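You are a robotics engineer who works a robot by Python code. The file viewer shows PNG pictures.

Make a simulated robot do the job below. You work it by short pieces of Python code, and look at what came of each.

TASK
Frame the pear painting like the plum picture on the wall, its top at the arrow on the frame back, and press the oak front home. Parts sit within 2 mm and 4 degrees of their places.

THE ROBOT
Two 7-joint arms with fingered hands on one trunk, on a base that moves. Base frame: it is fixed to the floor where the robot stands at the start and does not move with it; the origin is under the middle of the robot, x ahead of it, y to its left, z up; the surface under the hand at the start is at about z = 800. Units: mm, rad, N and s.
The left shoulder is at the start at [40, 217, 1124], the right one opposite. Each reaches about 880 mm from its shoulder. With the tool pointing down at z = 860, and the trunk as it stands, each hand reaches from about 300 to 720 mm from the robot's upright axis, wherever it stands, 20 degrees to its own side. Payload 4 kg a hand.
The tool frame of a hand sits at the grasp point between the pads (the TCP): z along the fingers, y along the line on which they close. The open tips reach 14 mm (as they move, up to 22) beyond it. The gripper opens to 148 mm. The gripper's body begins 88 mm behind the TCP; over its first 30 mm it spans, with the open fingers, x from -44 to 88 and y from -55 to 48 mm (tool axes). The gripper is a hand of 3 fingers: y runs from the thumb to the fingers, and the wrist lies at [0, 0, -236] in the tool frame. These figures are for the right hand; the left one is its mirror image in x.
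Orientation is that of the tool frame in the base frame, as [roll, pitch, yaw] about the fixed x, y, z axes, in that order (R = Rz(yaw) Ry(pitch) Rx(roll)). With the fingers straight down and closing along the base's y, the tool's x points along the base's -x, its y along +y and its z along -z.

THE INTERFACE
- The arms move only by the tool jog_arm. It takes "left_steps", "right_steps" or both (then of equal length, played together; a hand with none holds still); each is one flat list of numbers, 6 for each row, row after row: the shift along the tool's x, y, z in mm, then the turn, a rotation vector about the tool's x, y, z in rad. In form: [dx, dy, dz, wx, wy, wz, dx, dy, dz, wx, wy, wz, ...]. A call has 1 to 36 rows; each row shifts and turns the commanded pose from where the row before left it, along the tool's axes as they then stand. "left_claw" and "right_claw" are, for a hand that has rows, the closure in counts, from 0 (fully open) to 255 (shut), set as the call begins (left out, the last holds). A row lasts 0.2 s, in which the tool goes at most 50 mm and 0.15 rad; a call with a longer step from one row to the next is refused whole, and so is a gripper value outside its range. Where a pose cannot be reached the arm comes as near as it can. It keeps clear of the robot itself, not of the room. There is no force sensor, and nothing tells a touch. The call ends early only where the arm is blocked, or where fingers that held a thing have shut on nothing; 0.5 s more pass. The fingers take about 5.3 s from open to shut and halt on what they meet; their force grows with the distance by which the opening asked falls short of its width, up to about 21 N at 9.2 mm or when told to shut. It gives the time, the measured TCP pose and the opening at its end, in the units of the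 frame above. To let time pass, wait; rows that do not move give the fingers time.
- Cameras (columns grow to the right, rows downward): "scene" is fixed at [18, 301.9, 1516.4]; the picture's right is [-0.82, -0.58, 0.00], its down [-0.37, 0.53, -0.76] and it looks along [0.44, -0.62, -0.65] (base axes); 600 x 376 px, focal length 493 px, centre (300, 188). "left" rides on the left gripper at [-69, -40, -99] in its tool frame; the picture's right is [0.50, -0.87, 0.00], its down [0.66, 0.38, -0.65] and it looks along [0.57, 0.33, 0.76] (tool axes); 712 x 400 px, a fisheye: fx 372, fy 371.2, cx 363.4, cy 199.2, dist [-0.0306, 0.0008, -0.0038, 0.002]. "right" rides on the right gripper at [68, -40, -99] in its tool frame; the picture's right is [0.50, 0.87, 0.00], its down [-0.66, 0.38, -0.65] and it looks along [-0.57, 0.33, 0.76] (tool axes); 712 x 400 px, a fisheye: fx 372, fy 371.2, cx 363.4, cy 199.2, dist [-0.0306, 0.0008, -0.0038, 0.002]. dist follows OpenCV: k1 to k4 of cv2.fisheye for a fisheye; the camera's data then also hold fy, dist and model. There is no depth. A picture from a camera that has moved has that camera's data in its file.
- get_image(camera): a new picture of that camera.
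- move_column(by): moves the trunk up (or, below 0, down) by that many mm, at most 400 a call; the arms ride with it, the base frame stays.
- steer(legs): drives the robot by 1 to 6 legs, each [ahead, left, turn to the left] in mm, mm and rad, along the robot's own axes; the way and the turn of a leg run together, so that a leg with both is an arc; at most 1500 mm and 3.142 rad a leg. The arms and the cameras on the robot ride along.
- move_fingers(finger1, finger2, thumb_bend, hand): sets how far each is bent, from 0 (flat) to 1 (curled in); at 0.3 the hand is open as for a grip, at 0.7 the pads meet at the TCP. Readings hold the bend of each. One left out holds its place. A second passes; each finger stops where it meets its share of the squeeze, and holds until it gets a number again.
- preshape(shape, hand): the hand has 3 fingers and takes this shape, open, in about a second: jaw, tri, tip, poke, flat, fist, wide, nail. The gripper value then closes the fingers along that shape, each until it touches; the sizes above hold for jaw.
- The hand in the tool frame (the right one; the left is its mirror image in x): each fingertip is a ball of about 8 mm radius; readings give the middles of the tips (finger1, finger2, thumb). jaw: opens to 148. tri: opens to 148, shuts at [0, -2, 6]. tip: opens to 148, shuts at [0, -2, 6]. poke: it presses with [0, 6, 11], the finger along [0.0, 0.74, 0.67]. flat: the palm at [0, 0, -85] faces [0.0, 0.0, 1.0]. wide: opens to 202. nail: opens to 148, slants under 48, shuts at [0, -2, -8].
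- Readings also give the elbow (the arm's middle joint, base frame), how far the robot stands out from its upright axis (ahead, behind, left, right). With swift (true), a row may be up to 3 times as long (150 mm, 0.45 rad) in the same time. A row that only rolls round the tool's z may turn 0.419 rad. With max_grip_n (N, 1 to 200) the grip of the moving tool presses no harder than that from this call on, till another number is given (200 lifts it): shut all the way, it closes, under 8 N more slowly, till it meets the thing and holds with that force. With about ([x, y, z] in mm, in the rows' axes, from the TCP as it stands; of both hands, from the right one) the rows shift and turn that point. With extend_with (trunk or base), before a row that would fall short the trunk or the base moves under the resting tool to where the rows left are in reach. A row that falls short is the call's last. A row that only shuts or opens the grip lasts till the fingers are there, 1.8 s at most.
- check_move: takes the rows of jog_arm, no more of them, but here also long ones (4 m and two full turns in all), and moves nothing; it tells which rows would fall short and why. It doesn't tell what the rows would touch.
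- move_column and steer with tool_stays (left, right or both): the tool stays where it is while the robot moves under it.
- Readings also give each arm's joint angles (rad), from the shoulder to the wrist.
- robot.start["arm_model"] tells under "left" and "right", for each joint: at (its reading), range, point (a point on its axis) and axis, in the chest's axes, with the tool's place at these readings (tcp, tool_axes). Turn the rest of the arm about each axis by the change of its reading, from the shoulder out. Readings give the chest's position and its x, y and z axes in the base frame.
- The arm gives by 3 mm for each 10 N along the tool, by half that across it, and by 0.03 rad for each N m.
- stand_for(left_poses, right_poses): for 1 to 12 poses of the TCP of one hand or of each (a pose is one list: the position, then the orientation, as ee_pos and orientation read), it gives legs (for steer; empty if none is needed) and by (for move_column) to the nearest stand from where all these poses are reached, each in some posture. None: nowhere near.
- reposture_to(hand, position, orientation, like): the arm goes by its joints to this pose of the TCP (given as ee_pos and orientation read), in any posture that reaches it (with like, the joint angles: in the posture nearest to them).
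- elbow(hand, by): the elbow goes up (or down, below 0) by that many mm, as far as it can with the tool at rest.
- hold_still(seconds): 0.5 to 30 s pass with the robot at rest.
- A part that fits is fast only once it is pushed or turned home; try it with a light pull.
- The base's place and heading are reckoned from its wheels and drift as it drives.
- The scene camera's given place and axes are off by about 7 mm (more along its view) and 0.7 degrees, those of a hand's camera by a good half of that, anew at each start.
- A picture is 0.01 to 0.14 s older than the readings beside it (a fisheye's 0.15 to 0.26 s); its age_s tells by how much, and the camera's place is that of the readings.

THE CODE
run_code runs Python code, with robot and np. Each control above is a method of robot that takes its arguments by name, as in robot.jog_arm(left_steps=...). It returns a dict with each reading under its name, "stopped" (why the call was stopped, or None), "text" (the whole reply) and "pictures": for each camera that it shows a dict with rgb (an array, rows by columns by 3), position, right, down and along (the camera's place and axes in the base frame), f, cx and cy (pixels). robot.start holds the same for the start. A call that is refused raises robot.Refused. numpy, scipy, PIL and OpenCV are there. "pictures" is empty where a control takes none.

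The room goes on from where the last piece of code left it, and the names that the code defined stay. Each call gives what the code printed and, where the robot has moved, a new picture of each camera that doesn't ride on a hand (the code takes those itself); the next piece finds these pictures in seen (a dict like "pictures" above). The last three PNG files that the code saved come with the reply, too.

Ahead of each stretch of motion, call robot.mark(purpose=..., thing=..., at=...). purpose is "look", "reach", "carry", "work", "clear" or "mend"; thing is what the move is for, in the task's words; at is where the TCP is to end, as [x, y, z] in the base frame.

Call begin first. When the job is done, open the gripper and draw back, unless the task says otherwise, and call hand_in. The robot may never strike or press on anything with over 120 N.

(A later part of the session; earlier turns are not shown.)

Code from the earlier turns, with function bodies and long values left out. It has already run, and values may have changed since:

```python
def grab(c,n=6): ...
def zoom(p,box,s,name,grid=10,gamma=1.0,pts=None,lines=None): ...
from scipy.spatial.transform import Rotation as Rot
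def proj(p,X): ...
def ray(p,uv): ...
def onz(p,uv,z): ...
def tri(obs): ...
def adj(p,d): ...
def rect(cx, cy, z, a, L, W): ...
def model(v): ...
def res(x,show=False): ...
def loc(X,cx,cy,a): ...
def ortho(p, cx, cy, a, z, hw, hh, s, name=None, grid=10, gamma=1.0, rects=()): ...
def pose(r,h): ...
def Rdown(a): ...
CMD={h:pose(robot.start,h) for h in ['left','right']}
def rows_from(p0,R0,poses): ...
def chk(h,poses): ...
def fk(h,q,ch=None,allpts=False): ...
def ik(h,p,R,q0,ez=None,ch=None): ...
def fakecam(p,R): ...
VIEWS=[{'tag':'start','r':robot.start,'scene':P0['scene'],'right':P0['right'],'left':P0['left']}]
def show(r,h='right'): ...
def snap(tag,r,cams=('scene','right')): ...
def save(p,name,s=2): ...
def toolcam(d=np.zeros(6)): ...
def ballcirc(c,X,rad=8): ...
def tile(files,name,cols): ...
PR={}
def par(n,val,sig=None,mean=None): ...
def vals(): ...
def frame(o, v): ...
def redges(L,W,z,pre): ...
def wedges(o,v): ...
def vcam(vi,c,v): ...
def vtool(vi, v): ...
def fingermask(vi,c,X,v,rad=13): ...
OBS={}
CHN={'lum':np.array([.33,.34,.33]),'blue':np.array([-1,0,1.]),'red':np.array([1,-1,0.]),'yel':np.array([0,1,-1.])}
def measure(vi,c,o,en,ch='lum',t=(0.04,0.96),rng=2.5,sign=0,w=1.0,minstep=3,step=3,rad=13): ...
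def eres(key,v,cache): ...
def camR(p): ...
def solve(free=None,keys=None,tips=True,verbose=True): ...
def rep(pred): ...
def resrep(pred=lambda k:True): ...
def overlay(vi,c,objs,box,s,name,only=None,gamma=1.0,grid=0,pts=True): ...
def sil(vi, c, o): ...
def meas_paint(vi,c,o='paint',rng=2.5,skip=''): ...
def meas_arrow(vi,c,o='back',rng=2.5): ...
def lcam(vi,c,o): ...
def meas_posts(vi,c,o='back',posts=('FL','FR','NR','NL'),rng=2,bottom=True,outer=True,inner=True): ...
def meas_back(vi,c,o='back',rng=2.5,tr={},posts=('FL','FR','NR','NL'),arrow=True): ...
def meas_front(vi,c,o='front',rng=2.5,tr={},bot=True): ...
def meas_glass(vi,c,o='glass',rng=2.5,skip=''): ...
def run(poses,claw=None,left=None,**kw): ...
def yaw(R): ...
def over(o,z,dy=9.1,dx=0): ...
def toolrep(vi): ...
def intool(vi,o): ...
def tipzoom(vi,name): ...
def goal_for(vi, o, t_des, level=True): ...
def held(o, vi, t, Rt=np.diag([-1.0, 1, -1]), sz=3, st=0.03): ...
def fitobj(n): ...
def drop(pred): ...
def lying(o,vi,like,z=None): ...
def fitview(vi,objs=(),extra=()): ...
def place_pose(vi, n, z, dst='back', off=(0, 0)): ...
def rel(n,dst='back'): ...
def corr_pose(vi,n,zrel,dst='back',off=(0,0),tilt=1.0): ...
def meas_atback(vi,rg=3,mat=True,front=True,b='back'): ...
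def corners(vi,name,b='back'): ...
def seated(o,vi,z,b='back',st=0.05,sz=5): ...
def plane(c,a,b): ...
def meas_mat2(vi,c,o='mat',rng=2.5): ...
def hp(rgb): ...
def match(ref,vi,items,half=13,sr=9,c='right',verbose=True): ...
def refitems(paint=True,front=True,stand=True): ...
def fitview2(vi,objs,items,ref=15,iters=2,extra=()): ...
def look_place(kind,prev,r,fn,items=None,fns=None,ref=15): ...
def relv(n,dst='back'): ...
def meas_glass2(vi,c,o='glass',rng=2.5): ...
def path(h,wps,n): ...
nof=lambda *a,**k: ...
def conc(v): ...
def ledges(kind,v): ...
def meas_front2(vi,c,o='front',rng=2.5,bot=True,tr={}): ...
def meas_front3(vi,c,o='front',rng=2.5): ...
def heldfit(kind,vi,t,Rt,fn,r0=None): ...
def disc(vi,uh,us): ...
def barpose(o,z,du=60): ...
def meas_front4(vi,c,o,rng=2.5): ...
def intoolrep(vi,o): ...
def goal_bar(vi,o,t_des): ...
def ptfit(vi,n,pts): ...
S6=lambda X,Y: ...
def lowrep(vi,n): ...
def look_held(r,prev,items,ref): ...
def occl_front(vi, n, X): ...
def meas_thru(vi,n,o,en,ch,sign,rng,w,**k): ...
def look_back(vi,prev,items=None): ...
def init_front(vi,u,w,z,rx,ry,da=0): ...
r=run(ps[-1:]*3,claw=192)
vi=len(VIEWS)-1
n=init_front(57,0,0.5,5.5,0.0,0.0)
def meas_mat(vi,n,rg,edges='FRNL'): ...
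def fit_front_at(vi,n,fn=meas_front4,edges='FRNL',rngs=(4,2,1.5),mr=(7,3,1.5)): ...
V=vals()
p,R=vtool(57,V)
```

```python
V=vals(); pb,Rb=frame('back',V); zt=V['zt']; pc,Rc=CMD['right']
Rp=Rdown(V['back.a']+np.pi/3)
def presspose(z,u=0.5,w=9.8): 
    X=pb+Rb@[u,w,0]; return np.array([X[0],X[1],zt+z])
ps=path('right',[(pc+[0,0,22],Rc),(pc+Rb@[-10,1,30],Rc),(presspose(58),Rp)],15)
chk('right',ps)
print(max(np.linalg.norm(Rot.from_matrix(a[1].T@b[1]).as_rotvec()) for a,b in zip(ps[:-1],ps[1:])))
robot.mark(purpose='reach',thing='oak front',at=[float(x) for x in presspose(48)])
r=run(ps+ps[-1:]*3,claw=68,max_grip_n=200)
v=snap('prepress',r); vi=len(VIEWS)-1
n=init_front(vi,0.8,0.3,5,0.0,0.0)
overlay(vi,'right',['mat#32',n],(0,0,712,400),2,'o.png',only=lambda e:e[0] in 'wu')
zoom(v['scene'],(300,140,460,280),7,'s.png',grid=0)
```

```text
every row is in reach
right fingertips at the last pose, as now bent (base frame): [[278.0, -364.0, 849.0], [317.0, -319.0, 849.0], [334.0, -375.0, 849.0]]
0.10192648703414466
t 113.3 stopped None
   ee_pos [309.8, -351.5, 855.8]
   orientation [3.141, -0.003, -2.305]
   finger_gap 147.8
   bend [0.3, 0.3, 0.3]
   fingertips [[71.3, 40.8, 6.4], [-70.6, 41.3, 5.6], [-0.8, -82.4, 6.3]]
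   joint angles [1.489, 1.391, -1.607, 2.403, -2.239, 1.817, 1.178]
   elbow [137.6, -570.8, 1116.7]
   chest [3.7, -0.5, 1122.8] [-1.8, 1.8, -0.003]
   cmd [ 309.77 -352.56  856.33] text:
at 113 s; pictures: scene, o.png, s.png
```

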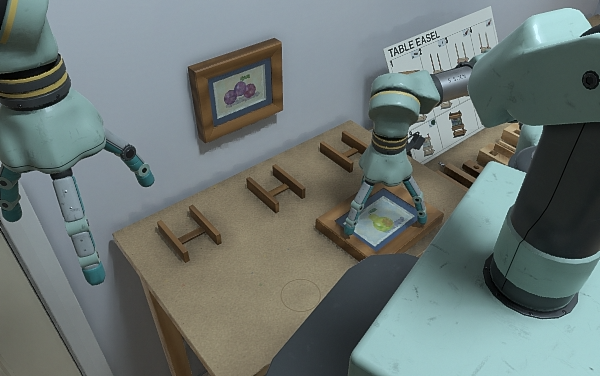

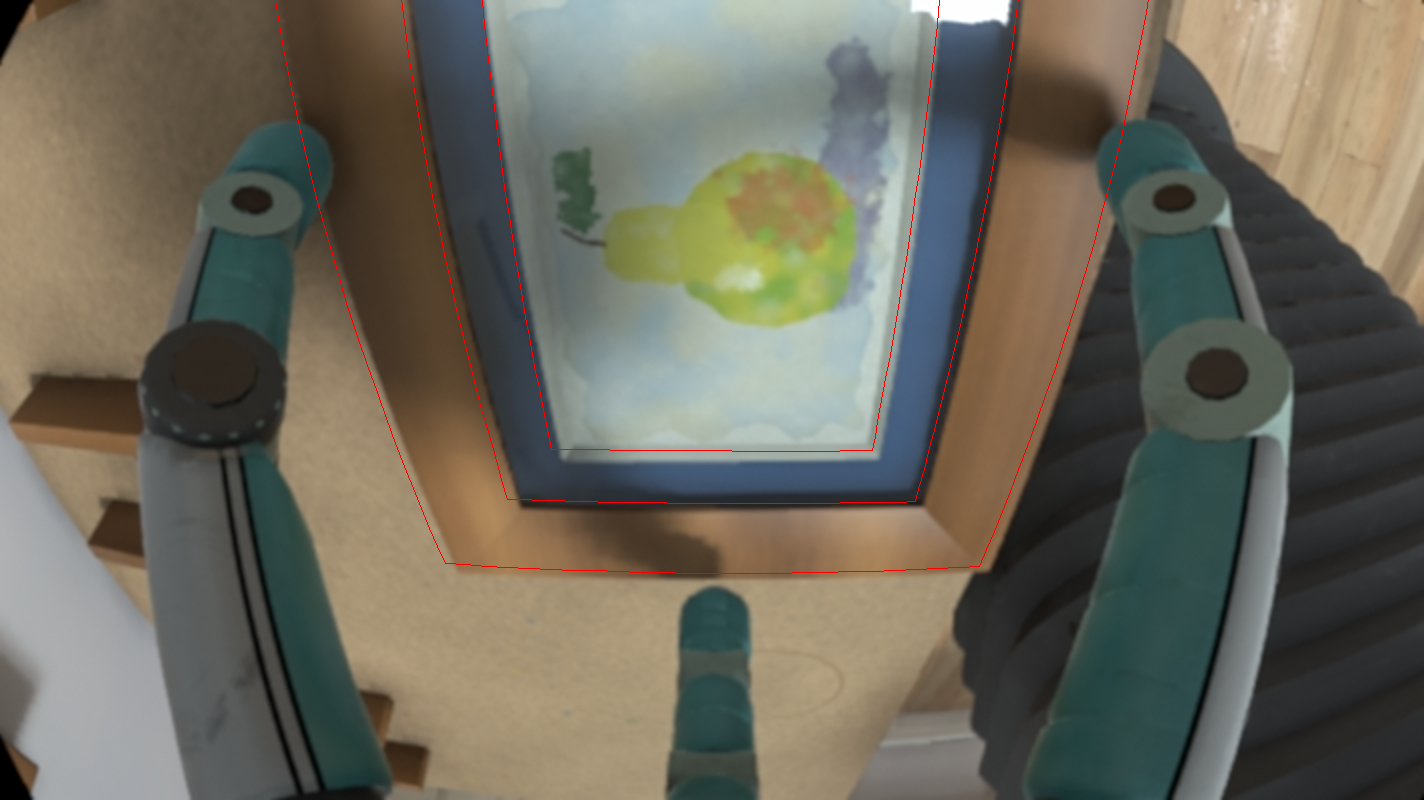

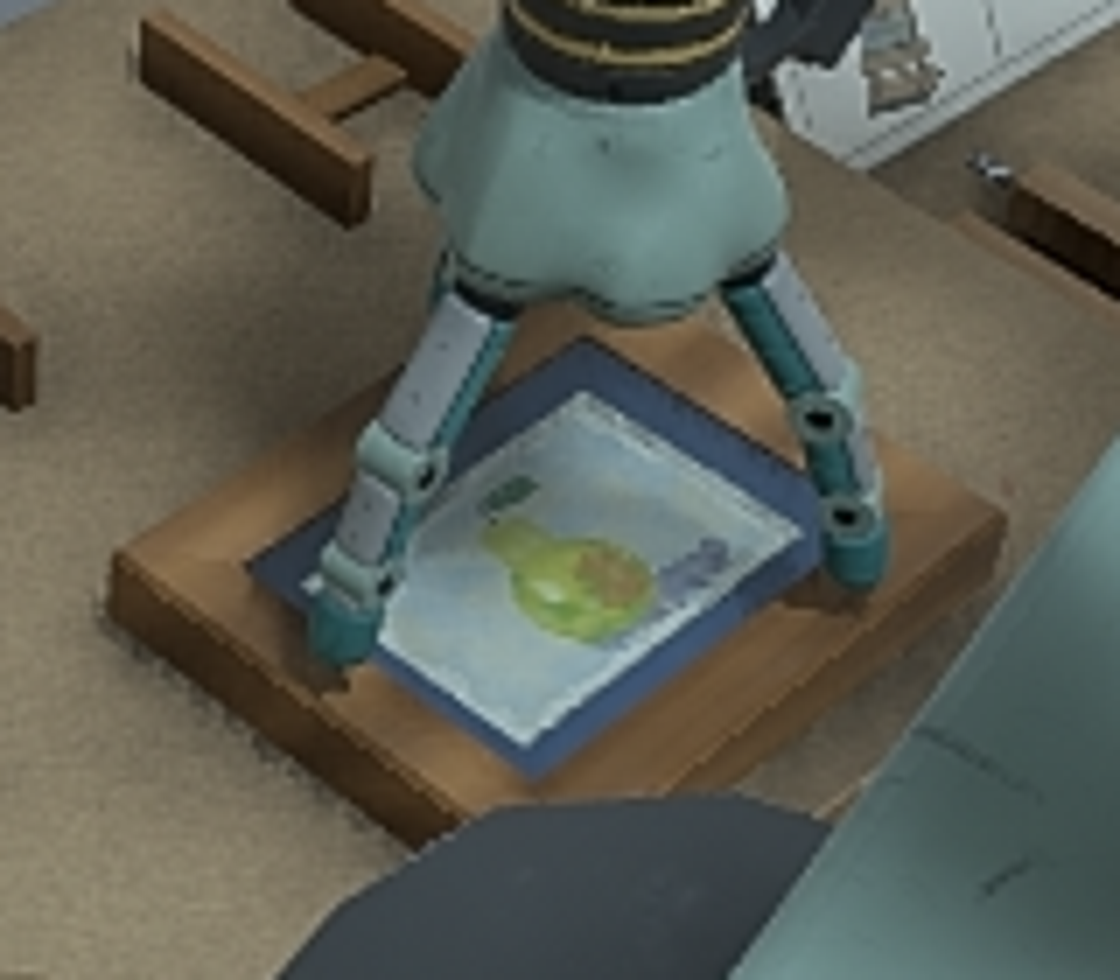

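```python
def newmat(vi,like):
    v=vals(); m=f'mat#{vi}'
    for k in [k for k in PR if k.startswith(m+'.')]: PR.pop(k)
    par(m+'.x',v[like+'.x']); par(m+'.y',v[like+'.y']); par(m+'.a',v[like+'.a']); par(m+'.z',v['mat#32.z'],0.01); par(m+'.rx',0,1e-4); par(m+'.ry',0,1e-4); return m
def scene_mat(vi,m,rngs=(2.5,1.2)):
    for rg in rngs:
        for e in 'FRNL': measure(vi,'scene',m,'w'+e,'lum',t=(0.08,0.92),rng=rg,sign=1,w=1.0,minstep=15)
        fitobj(m)
def relf(a,b):
    v=vals(); p,R=frame(a,v); q,S=frame(b,v); print(a,'rel',b,S.T@(p-q),1000*Rot.from_matrix(S.T@R).as_rotvec(),'z_rel',round(p[2]-v['zt'],2))
m57=newmat(57,'mat#32'); scene_mat(57,m57); relf(m57,'mat#32')
m=newmat(58,'mat#32'); scene_mat(58,m); relf(m,'mat#32'); relf(m,m57); resrep(lambda k:k[2] in(m,m57))
def fit_both(vi,m,n,edges='FNL'):
    for rg in (6,3,1.5):
        for e in edges: measure(vi,'right',m,'w'+e,'lum',t=(0.05,0.95),rng=rg,sign=1,w=1.0,minstep=25,rad=15)
        fitview(vi,[m])
    for rg in (7,3,1.5):
        for e in edges: measure(vi,'right',n,'w'+e,'lum',t=(0.05,0.95),rng=rg,sign=-1,w=0.7,minstep=12,rad=15)
        for e in edges: measure(vi,'right',n,('u' if e=='L' else 't')+e,'red',t=(0.06,0.94),rng=rg,sign=1,w=0.5,minstep=2,rad=15)
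        meas_front4(vi,'scene',n); fitobj(n)
    fitview(vi,[m,n]); resrep(lambda k:k[0]==vi); relf(m,'mat#32'); relf(n,m); lowrep(vi,n); toolrep(vi)
n=init_front(58,0,2.5,5,0,0); scene_mat(58,m); fit_both(58,m,n)
overlay(58,'right',[m,n],(0,0,712,400),2,'o.png')
```

```text
cost 5.7
cost 2.2
mat#57 rel mat#32 [ 0.32 -0.03 -0.  ] [ 0.05 -0.2   0.56] z_rel 16.43
cost 2.2
cost 2.4
mat#58 rel mat#32 [-0.09  3.15  0.  ] [ 0.05 -0.2  14.5 ] z_rel 16.43
mat#58 rel mat#57 [-0.41  3.18 -0.  ] [ 0.    0.   13.94] z_rel 16.43
(57, 'scene', 'mat#57') wF:-0.17/0.12(9) wR:-0.12/0.03(10) wN:-0.15/0.08(14) wL:-0.10/0.05(10)
(58, 'scene', 'mat#58') wF:-0.20/0.05(6) wR:-0.16/0.06(10) wN:-0.13/0.13(14) wL:-0.11/0.05(6)
cost 2.4
cost 2.4
cost 16.5
cost 5.1
cost 5.1
cost 17.3
cost 14.1
cost 14.0
cost 17.4
(58, 'scene', 'mat#58') wF:-0.06/0.05(6) wR:-0.06/0.05(10) wN:-0.33/0.10(14) wL:-0.21/0.04(6)
(58, 'right', 'mat#58') wF:-0.14/0.07(58) wN:-0.09/0.13(57) wL:0.05/0.14(47)
(58, 'right', 'front#58') wF:0.55/0.11(55) wN:0.31/0.13(54) wL:-0.12/0.23(60) tF:-0.74/0.27(25) tN:-0.44/0.10(32) uL:0.04/0.22(48)
(58, 'scene', 'front#58') wF:-0.36/0.13(7) wR:-0.39/0.04(8) wN:0.06/0.03(14) wL:-0.13/0.09(11)
mat#58 rel mat#32 [-0.55  3.41  0.  ] [ 0.05 -0.2  16.94] z_rel 16.43
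front#58 rel mat#58 [ -0.34  -0.68 -11.57] [-0.61 -0.9  -1.58] z_rel 4.86
corner heights FL FR NR NL [4.87 4.99 4.85 4.72]
tips in front frame [[-70.5, -34.5, 46.3], [1.2, 88.0, 46.8], [72.2, -35.0, 46.0]]
58 fit -cmd [-0.1   0.01 -0.66] [-0.85  1.92  5.44]
58 read -cmd [ 0.03  1.06 -0.53] [-1.82  2.45  4.24]
58 cam -cmd [-0.66  0.48 -0.81] [-0.4   3.07  5.46]
at 113 s; pictures: o.png
```

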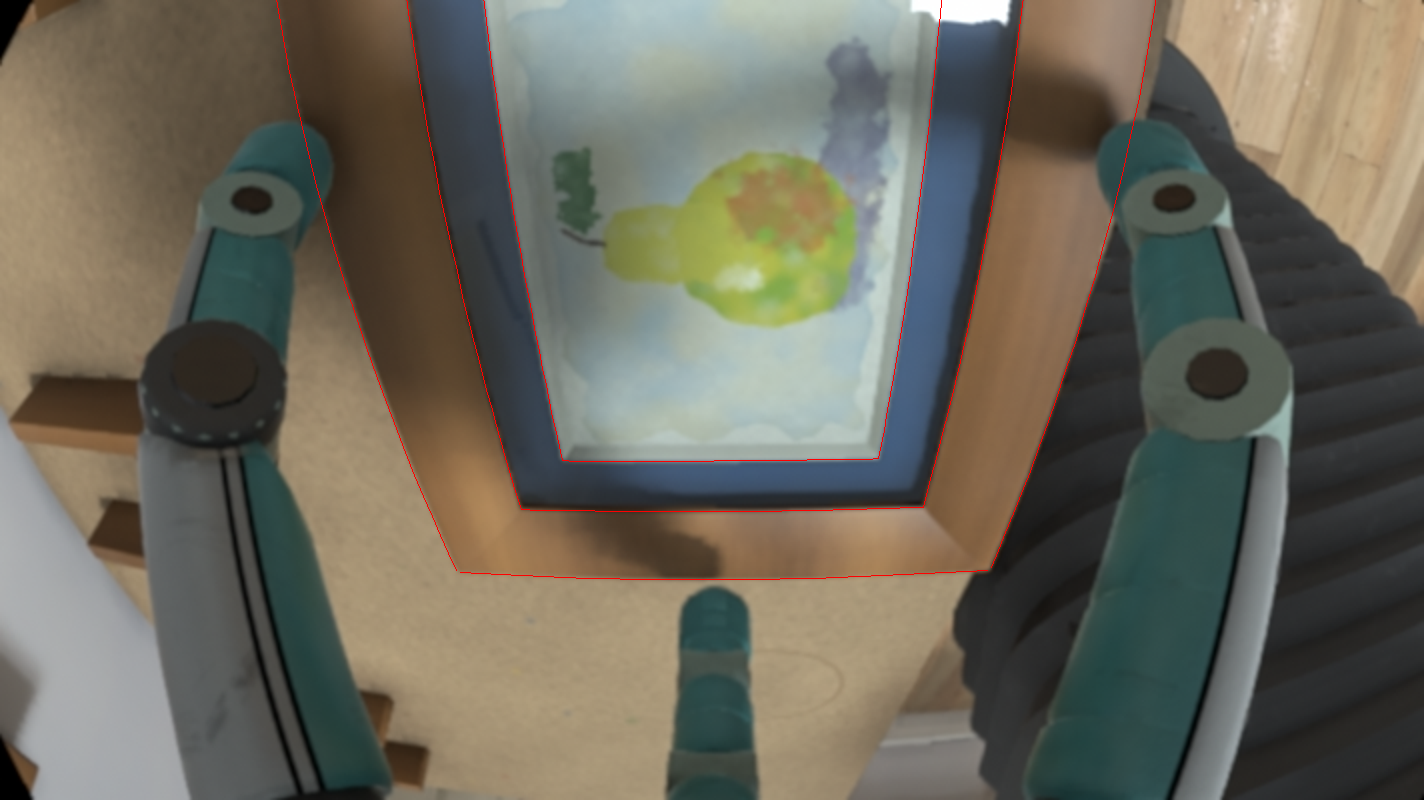

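```python
V=vals(); pf,Rf=frame('front#58',V); pc,Rc=CMD['right']
Rp=Rot.from_euler('z',0.012).as_matrix()@Rc
P0=pc+Rf@[-0.9,2.8,0]
def pp(z): return np.array([P0[0],P0[1],zt+z])
robot.mark(purpose='work',thing='oak front',at=[float(x) for x in pp(36)])
ps=[(pc+(pp(58)-pc)*0.6+[0,0,-2],Rp)]+[(pp(z),Rp) for z in (52.5,49,46,43,40,37.5,36,36,36)]
r=run(ps)
v=snap('press1',r); vi=len(VIEWS)-1
def again(vi,pm,pn):
    m=newmat(vi,pm); n=f'front#{vi}'; V=vals()
    for s,sg in zip(['x','y','a','z','rx','ry'],[None,None,None,6,.1,.1]):
        par(n+'.'+s,V[pn+'.'+s],sg) if sg else par(n+'.'+s,V[pn+'.'+s])
    vcam(vi,'right',vals())
    for i in range(6): PR[f'v{vi}right.{i}'][2]*=2
    scene_mat(vi,m); fit_both(vi,m,n); return m,n
m,n=again(vi,'mat#58','front#58')
overlay(vi,'right',[m,n],(0,0,712,400),2,'o.png')
zoom(v['scene'],(300,140,460,280),7,'s.png',grid=0)
```

```text
t 115.9 stopped None
   ee_pos [310.5, -351.0, 841.2]
   orientation [3.141, 0.0, -2.297]
   finger_gap 146.9
   bend [0.29, 0.29, 0.27]
   fingertips [[71.3, 41.3, 5.6], [-70.8, 42.0, 6.3], [-0.2, -82.6, 6.3]]
   joint angles [1.445, 1.381, -1.621, 2.395, -2.265, 1.768, 1.199]
   elbow [137.3, -569.5, 1111.9]
   chest [4.0, -0.1, 1123.2] [-1.8, 1.8, -0.003]
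   cmd [ 309.45 -349.64  834.33] text: 
cost 1.9
cost 1.9
cost 4.6
cost 4.5
cost 4.5
cost 11.7
cost 11.4
cost 11.0
cost 13.2
(59, 'scene', 'mat#59') wF:-0.09/0.06(5) wR:-0.04/0.06(8) wN:-0.30/0.10(13) wL:-0.21/0.04(6)
(59, 'right', 'mat#59') wF:-0.14/0.07(58) wN:-0.08/0.09(55) wL:0.07/0.17(50)
(59, 'right', 'front#59') wF:0.39/0.14(55) wN:0.23/0.08(54) wL:-0.10/0.13(60) tF:-0.43/0.29(24) tN:-0.39/0.16(22) uL:0.18/0.14(46)
(59, 'scene', 'front#59') wF:-0.22/0.02(4) wR:-0.47/0.02(4) wN:0.12/0.04(14) wL:-0.07/0.04(10)
mat#59 rel mat#32 [-0.5   3.43  0.  ] [ 0.05 -0.2  18.69] z_rel 16.43
front#59 rel mat#59 [ -0.28  -0.39 -12.61] [-2.63  0.06 -1.8 ] z_rel 3.81
corner heights FL FR NR NL [3.55 4.07 4.08 3.56]
tips in front frame [[-70.8, -32.4, 32.9], [-0.2, 90.9, 32.5], [72.2, -32.7, 32.2]]
59 fit -cmd [ 0.69 -0.24  6.41] [-0.06 -0.26  2.57]
59 read -cmd [ 1.05 -1.36  6.87] [0.39 0.44 0.25]
59 cam -cmd [-0.01  1.38  6.18] [2.67 0.18 0.66]
at 116 s; pictures: scene, o.png, s.png
```

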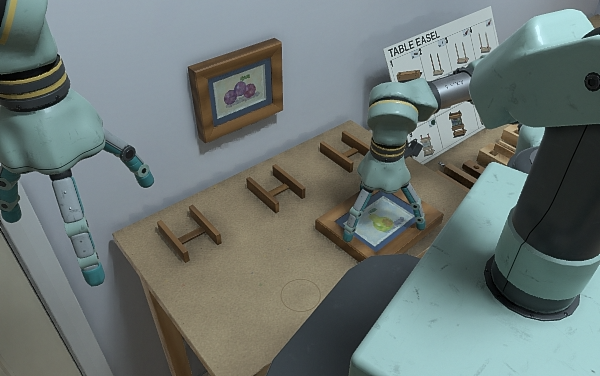

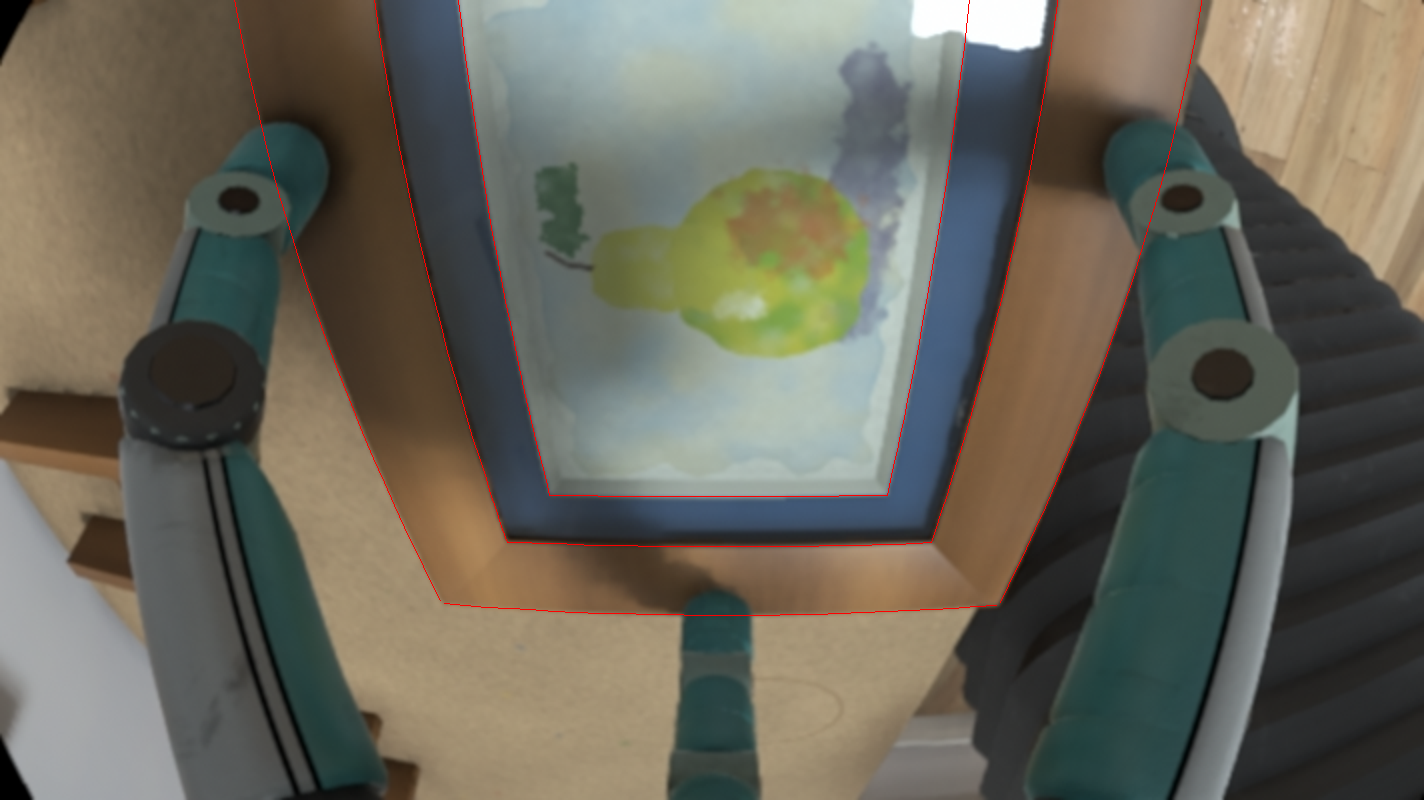

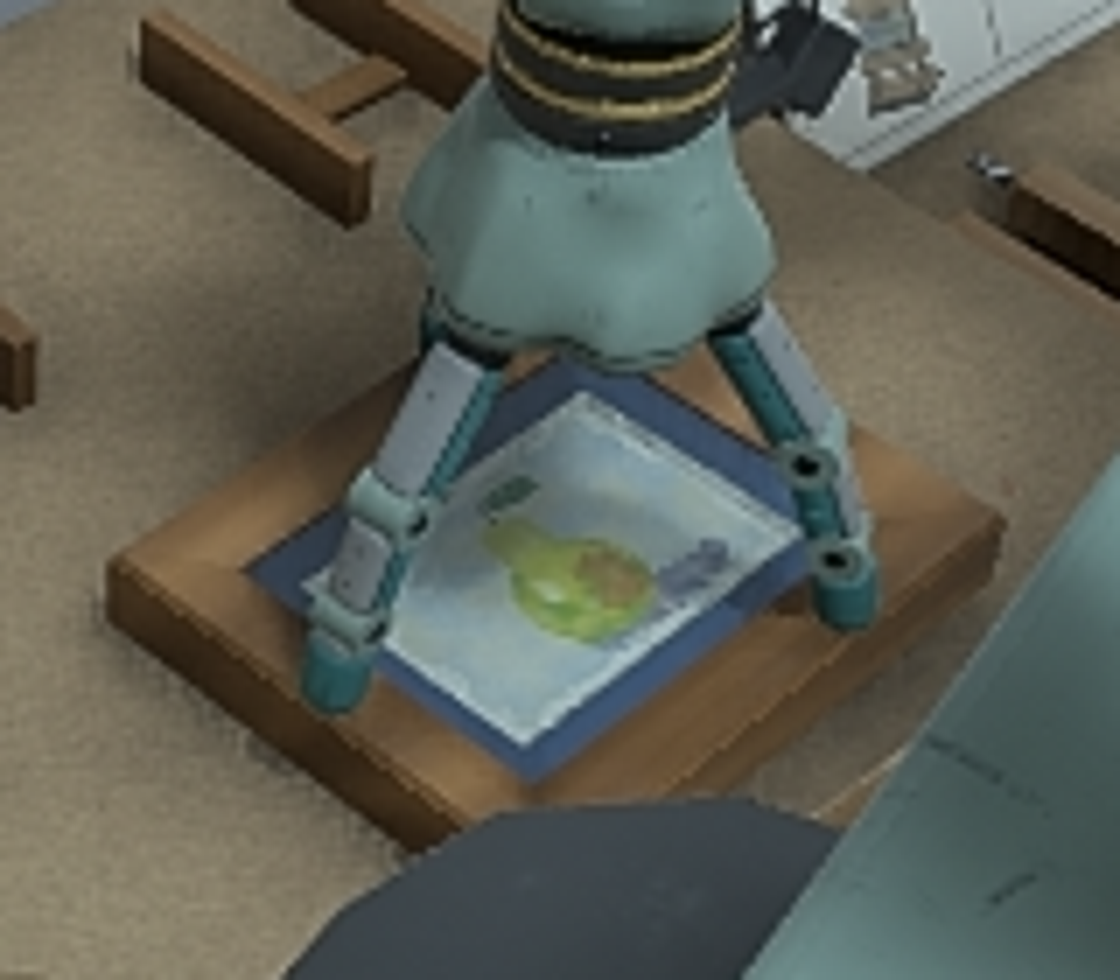

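```python
robot.mark(purpose='work',thing='oak front',at=[float(x) for x in pp(42)])
ps=[(pp(z),Rp) for z in (34,31.5,29,29,29)]
r=run(ps)
v=snap('press2',r); vi=len(VIEWS)-1
m,n=again(vi,'mat#59','front#59')
overlay(vi,'right',[m,n],(0,0,712,400),2,'o.png')
zoom(v['scene'],(300,140,460,280),7,'s.png',grid=0)
```

```text
t 117.6 stopped None
   ee_pos [310.5, -350.8, 841.1]
   orientation [-3.138, 0.004, -2.295]
   finger_gap 149.2
   bend [0.29, 0.29, 0.3]
   fingertips [[72.0, 42.1, 5.5], [-70.8, 42.0, 6.3], [-0.2, -83.2, 5.8]]
   joint angles [1.508, 1.381, -1.693, 2.393, -2.257, 1.745, 1.21]
   elbow [137.5, -570.1, 1117.5]
   chest [0.6, -0.4, 1122.0] [-1.8, 1.8, -0.003]
   cmd [ 309.45 -349.64  827.33] text: 
cost 2.1
cost 2.1
cost 3.2
cost 3.2
cost 3.2
cost 12.4
cost 11.5
cost 11.5
cost 12.2
(60, 'scene', 'mat#60') wF:-0.11/0.07(5) wR:-0.05/0.05(8) wN:-0.30/0.10(14) wL:-0.19/0.04(6)
(60, 'right', 'mat#60') wF:-0.11/0.08(58) wN:-0.06/0.10(56) wL:0.04/0.10(50)
(60, 'right', 'front#60') wF:0.43/0.17(55) wN:0.27/0.09(55) wL:-0.15/0.19(60) tF:-0.33/0.23(24) tN:-0.37/0.20(22) uL:0.07/0.26(46)
(60, 'scene', 'front#60') wF:-0.24/0.03(4) wR:-0.47/0.02(4) wN:0.12/0.05(14) wL:-0.07/0.03(10)
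mat#60 rel mat#32 [-0.48  3.41  0.  ] [ 0.05 -0.2  20.19] z_rel 16.43
front#60 rel mat#60 [ -0.28  -0.35 -12.61] [-2.57 -0.28 -2.02] z_rel 3.81
corner heights FL FR NR NL [3.58 4.09 4.05 3.54]
tips in front frame [[-72.0, -32.5, 32.6], [-0.4, 91.0, 32.4], [72.6, -32.8, 33.1]]
60 fit -cmd [ 0.52 -0.04 13.36] [-1.81 -5.4   4.45]
60 read -cmd [ 1.05 -1.16 13.77] [ 0.61 -5.34  2.24]
60 cam -cmd [ 0.46  0.64 13.95] [ 1.09 -5.58  1.87]
at 118 s; pictures: scene, o.png, s.png
```

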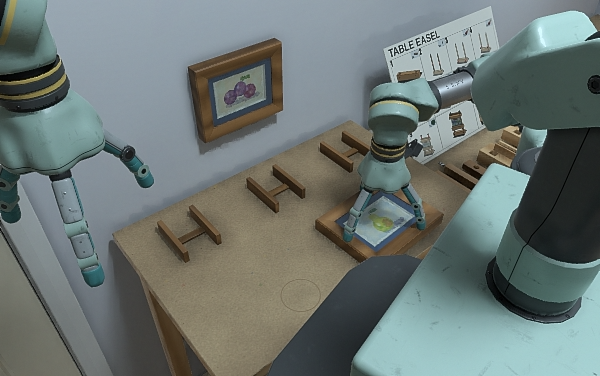

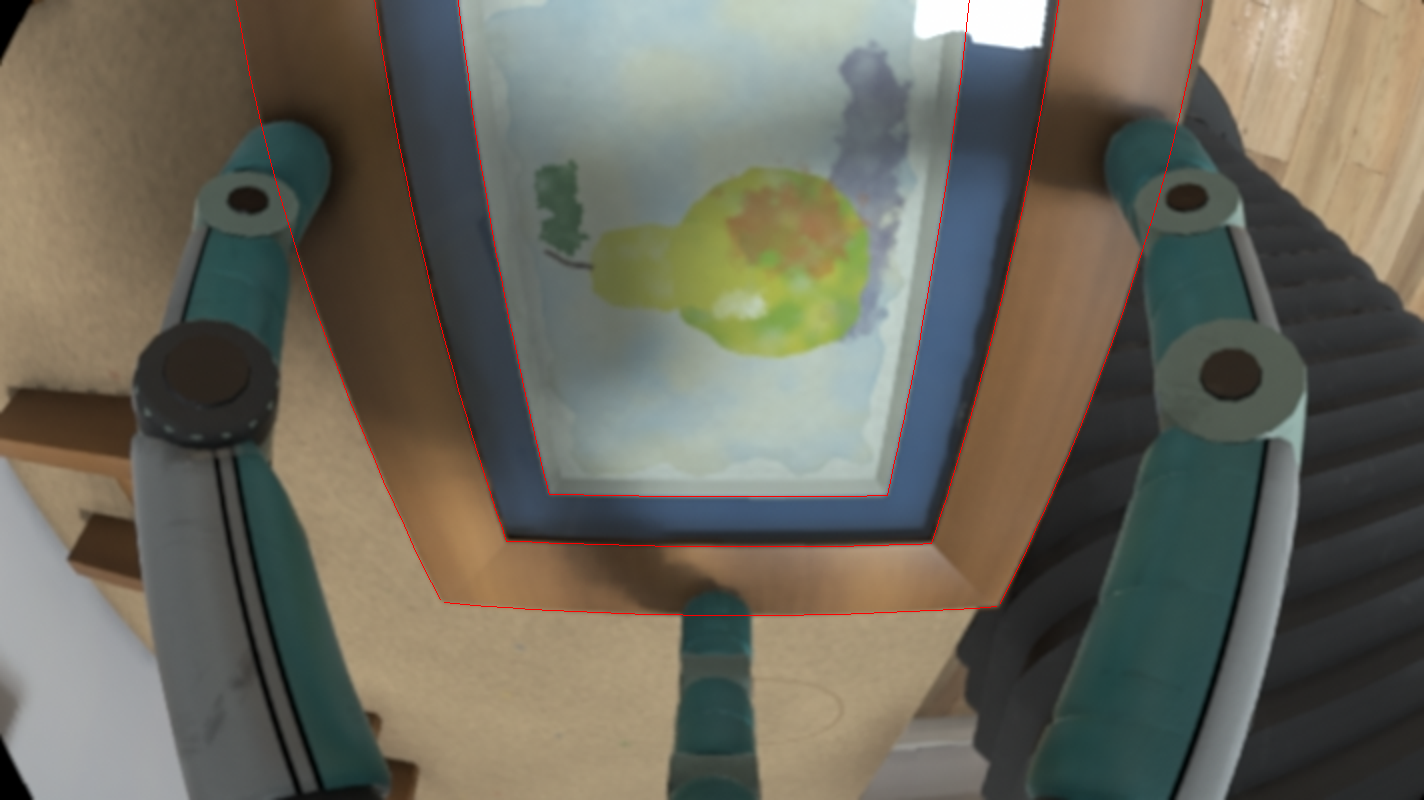

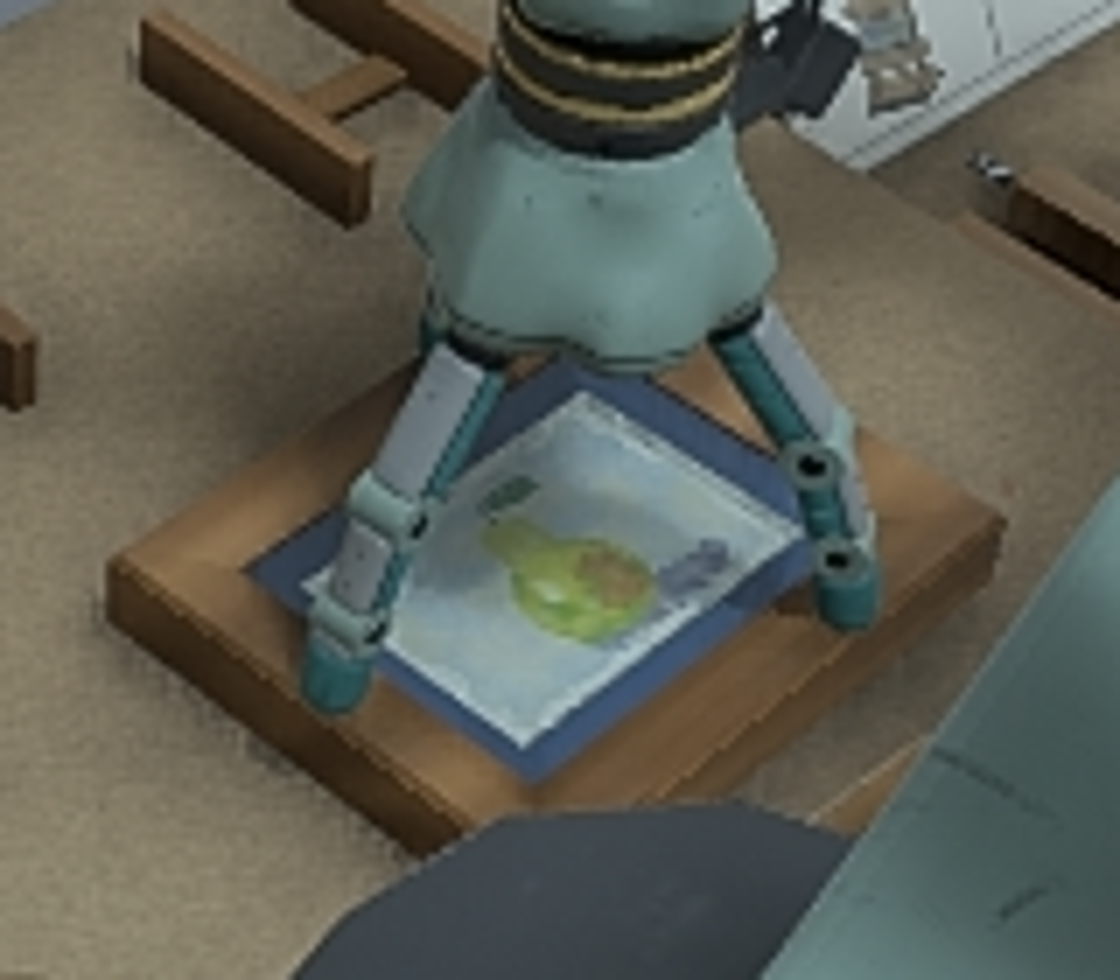

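```python
def edge_dz(via,vib,n,edges):
    # shift of the same model edges between two scene pictures, as mm of height
    V=vals(); cam=vcam(vib,'scene',V); out={}
    for en,ch,sg,t in edges:
        offs=[]
        for vi in (via,vib):
            key=(vi,'scene',n,en); old=OBS.get(key)
            measure(vi,'scene',n,en,ch,t=t,rng=1.5,sign=sg,minstep=3,step=2,rad=16)
            o=OBS.pop(key,None); offs.append({round(a[6],4):a[5] for a in o[0]} if o else {})
            if old is not None: OBS[key]=old
        ks=[k for k in offs[0] if k in offs[1]]
        if len(ks)<2: print(en,'none'); continue
        A,B=wedges(n,V)[en]; X=(A+(B-A)*np.mean(ks))[None]; u=proj(cam,X)[0]; tg=proj(cam,X+(B-A)*1e-3)[0]-u; tg/=np.linalg.norm(tg); nr=np.array([-tg[1],tg[0]])
        g=(proj(cam,X+[0,0,1])[0]-u)@nr; d=np.array([offs[1][k]-offs[0][k] for k in ks])
        print(en,t,'dz %.2f +- %.2f (n=%d, %.2f px/mm)'%(np.median(d)/g,d.std()/abs(g)/np.sqrt(len(d)),len(d),g))
E=[('wF','red',-1,(.05,.95)),('wR','red',-1,(.05,.95)),('wN','red',-1,(.05,.5)),('wN','red',-1,(.5,.95)),('wL','red',-1,(.05,.95)),('bL','lum',0,(.3,.95)),('tL','lum',0,(.2,.95))]
edge_dz(58,60,'front#60',E)
print('mat'); edge_dz(58,60,'mat#60',[('w'+e,'lum',1,(.08,.92)) for e in 'FRNL'])
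zoom(VIEWS[58]['right'],(400,190,520,300),9,'a.png',grid=0); zoom(VIEWS[60]['right'],(400,205,520,315),9,'b.png',grid=0)
```

```text
wF (0.05, 0.95) dz -1.13 +- 0.08 (n=4, -0.28 px/mm)
wR (0.05, 0.95) dz -1.52 +- 0.07 (n=5, -0.34 px/mm)
wN (0.05, 0.5) dz -0.98 +- 0.08 (n=6, 0.24 px/mm)
wN (0.5, 0.95) dz -1.06 +- 0.07 (n=14, 0.25 px/mm)
wL (0.05, 0.95) dz -1.70 +- 0.04 (n=14, 0.32 px/mm)
bL (0.3, 0.95) dz -1.55 +- 0.05 (n=20, 0.30 px/mm)
tL (0.2, 0.95) dz -1.41 +- 0.88 (n=11, 0.31 px/mm)
mat
wF (0.08, 0.92) dz -0.03 +- 0.02 (n=6, -0.27 px/mm)
wR (0.08, 0.92) dz 0.00 +- 0.02 (n=12, -0.34 px/mm)
wN (0.08, 0.92) dz -0.01 +- 0.03 (n=20, 0.25 px/mm)
wL (0.08, 0.92) dz 0.01 +- 0.01 (n=8, 0.32 px/mm)
at 118 s; pictures: a.png, b.png
```

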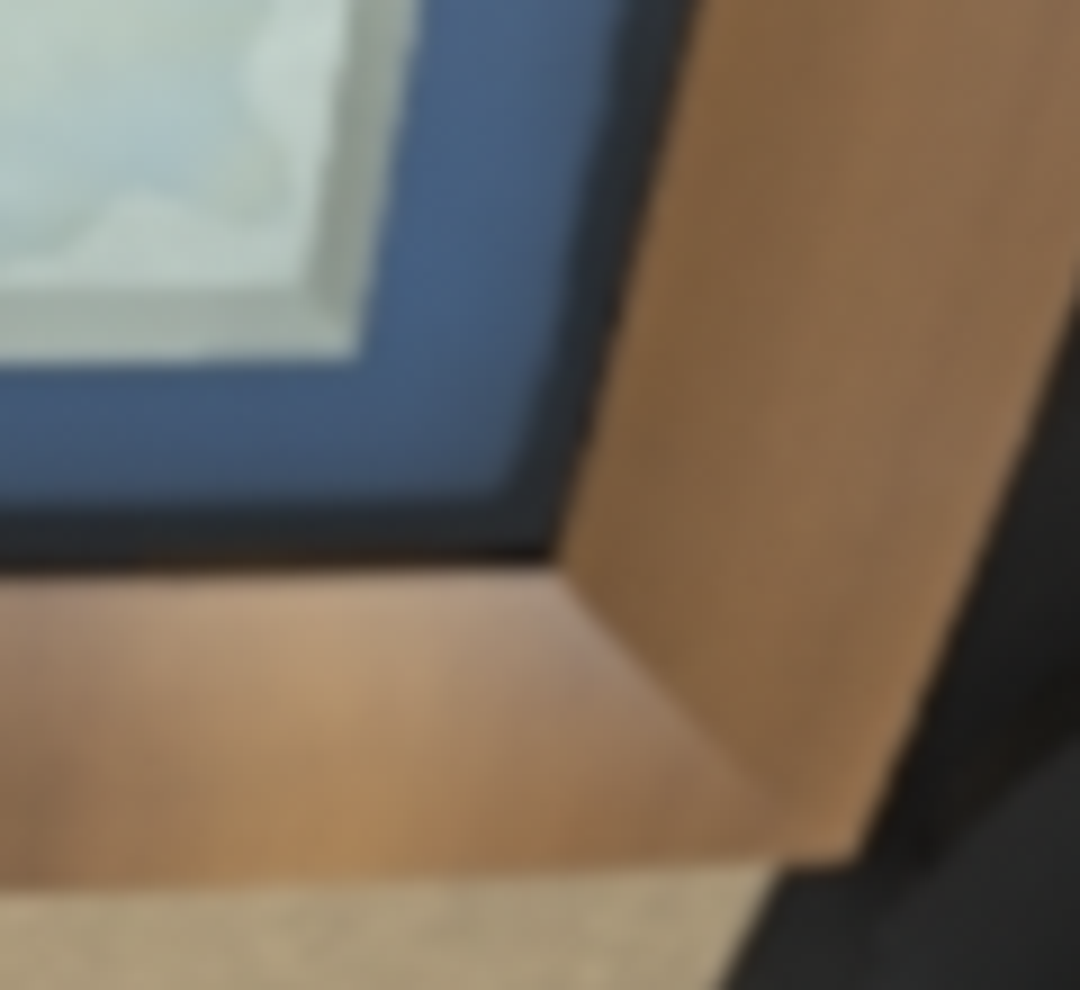

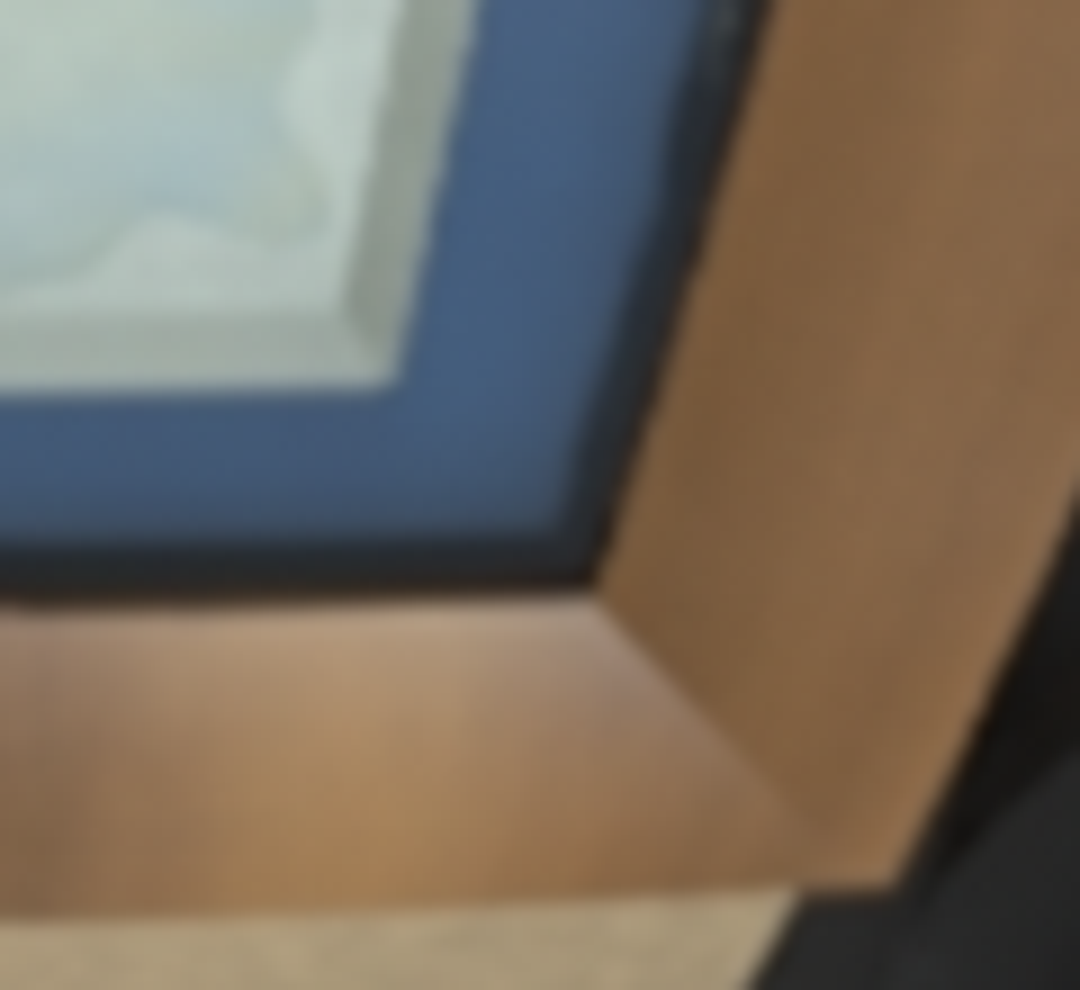

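```python
robot.mark(purpose='clear',thing='oak front',at=[float(x) for x in pp(58)])
ps=[(pp(z),Rp) for z in (33,39,45,52,58,58,58)]
r=run(ps)
v=snap('after',r); vi=len(VIEWS)-1
m,n=again(vi,'mat#60','front#60')
edge_dz(58,vi,n,E); print('vs pressed'); edge_dz(60,vi,n,E)
overlay(vi,'right',[m,n],(0,0,712,400),2,'o.png')
zoom(v['scene'],(300,140,460,280),7,'s.png',grid=0)
```

```text
t 119.1 stopped None
   ee_pos [308.2, -349.3, 855.0]
   orientation [-3.14, -0.001, -2.295]
   finger_gap 147.2
   bend [0.31, 0.3, 0.3]
   fingertips [[70.6, 40.2, 5.7], [-70.3, 40.7, 6.1], [0.2, -82.1, 5.6]]
   joint angles [1.543, 1.386, -1.663, 2.414, -2.232, 1.805, 1.192]
   elbow [138.6, -570.8, 1115.4]
   chest [3.0, -1.3, 1122.2] [-1.8, 1.8, -0.003]
   cmd [ 309.45 -349.64  856.33] text: 
cost 2.2
cost 2.2
cost 9.6
cost 3.9
cost 3.9
cost 13.0
cost 13.2
cost 13.2
cost 15.1
(61, 'scene', 'mat#61') wF:-0.09/0.06(5) wR:-0.05/0.04(10) wN:-0.31/0.10(14) wL:-0.19/0.04(6)
(61, 'right', 'mat#61') wF:-0.12/0.07(57) wN:-0.09/0.13(55) wL:0.06/0.05(48)
(61, 'right', 'front#61') wF:0.56/0.12(52) wN:0.25/0.13(52) wL:-0.09/0.05(60) tF:-0.79/0.21(24) tN:-0.44/0.31(33) uL:0.09/0.14(48)
(61, 'scene', 'front#61') wF:-0.27/0.18(6) wR:-0.34/0.05(8) wN:0.09/0.05(14) wL:-0.12/0.11(10)
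mat#61 rel mat#32 [-0.5   3.41  0.  ] [ 0.05 -0.2  18.7 ] z_rel 16.43
front#61 rel mat#61 [ -0.29  -0.17 -12.62] [-1.51 -1.72 -1.63] z_rel 3.81
corner heights FL FR NR NL [3.8  4.1  3.82 3.52]
tips in front frame [[-70.7, -32.4, 47.5], [-0.6, 89.8, 47.0], [70.4, -32.7, 47.5]]
61 fit -cmd [-0.55  0.26 -1.09] [-2.49 -0.7   4.14]
61 read -cmd [-1.25  0.34 -1.33] [-1.8  -0.53  2.25]
61 cam -cmd [-1.27  1.41 -0.14] [-1.51 -0.24  3.26]
wF (0.05, 0.95) dz -0.87 +- 0.11 (n=6, -0.28 px/mm)
wR (0.05, 0.95) dz -1.42 +- 0.03 (n=11, -0.34 px/mm)
wN (0.05, 0.5) dz -1.08 +- 0.07 (n=7, 0.24 px/mm)
wN (0.5, 0.95) dz -1.01 +- 0.06 (n=14, 0.25 px/mm)
wL (0.05, 0.95) dz -1.82 +- 0.05 (n=14, 0.32 px/mm)
bL (0.3, 0.95) dz -1.50 +- 0.05 (n=20, 0.30 px/mm)
tL (0.2, 0.95) dz -0.85 +- 0.70 (n=13, 0.31 px/mm)
vs pressed
wF (0.05, 0.95) dz 0.09 +- 0.02 (n=5, -0.28 px/mm)
wR (0.05, 0.95) dz 0.12 +- 0.04 (n=5, -0.34 px/mm)
wN (0.05, 0.5) dz -0.09 +- 0.04 (n=6, 0.24 px/mm)
wN (0.5, 0.95) dz 0.05 +- 0.02 (n=14, 0.25 px/mm)
wL (0.05, 0.95) dz -0.06 +- 0.06 (n=14, 0.32 px/mm)
bL (0.3, 0.95) dz 0.04 +- 0.02 (n=24, 0.30 px/mm)
tL (0.2, 0.95) dz 0.01 +- 0.63 (n=14, 0.31 px/mm)
at 119 s; pictures: scene, o.png, s.png
```

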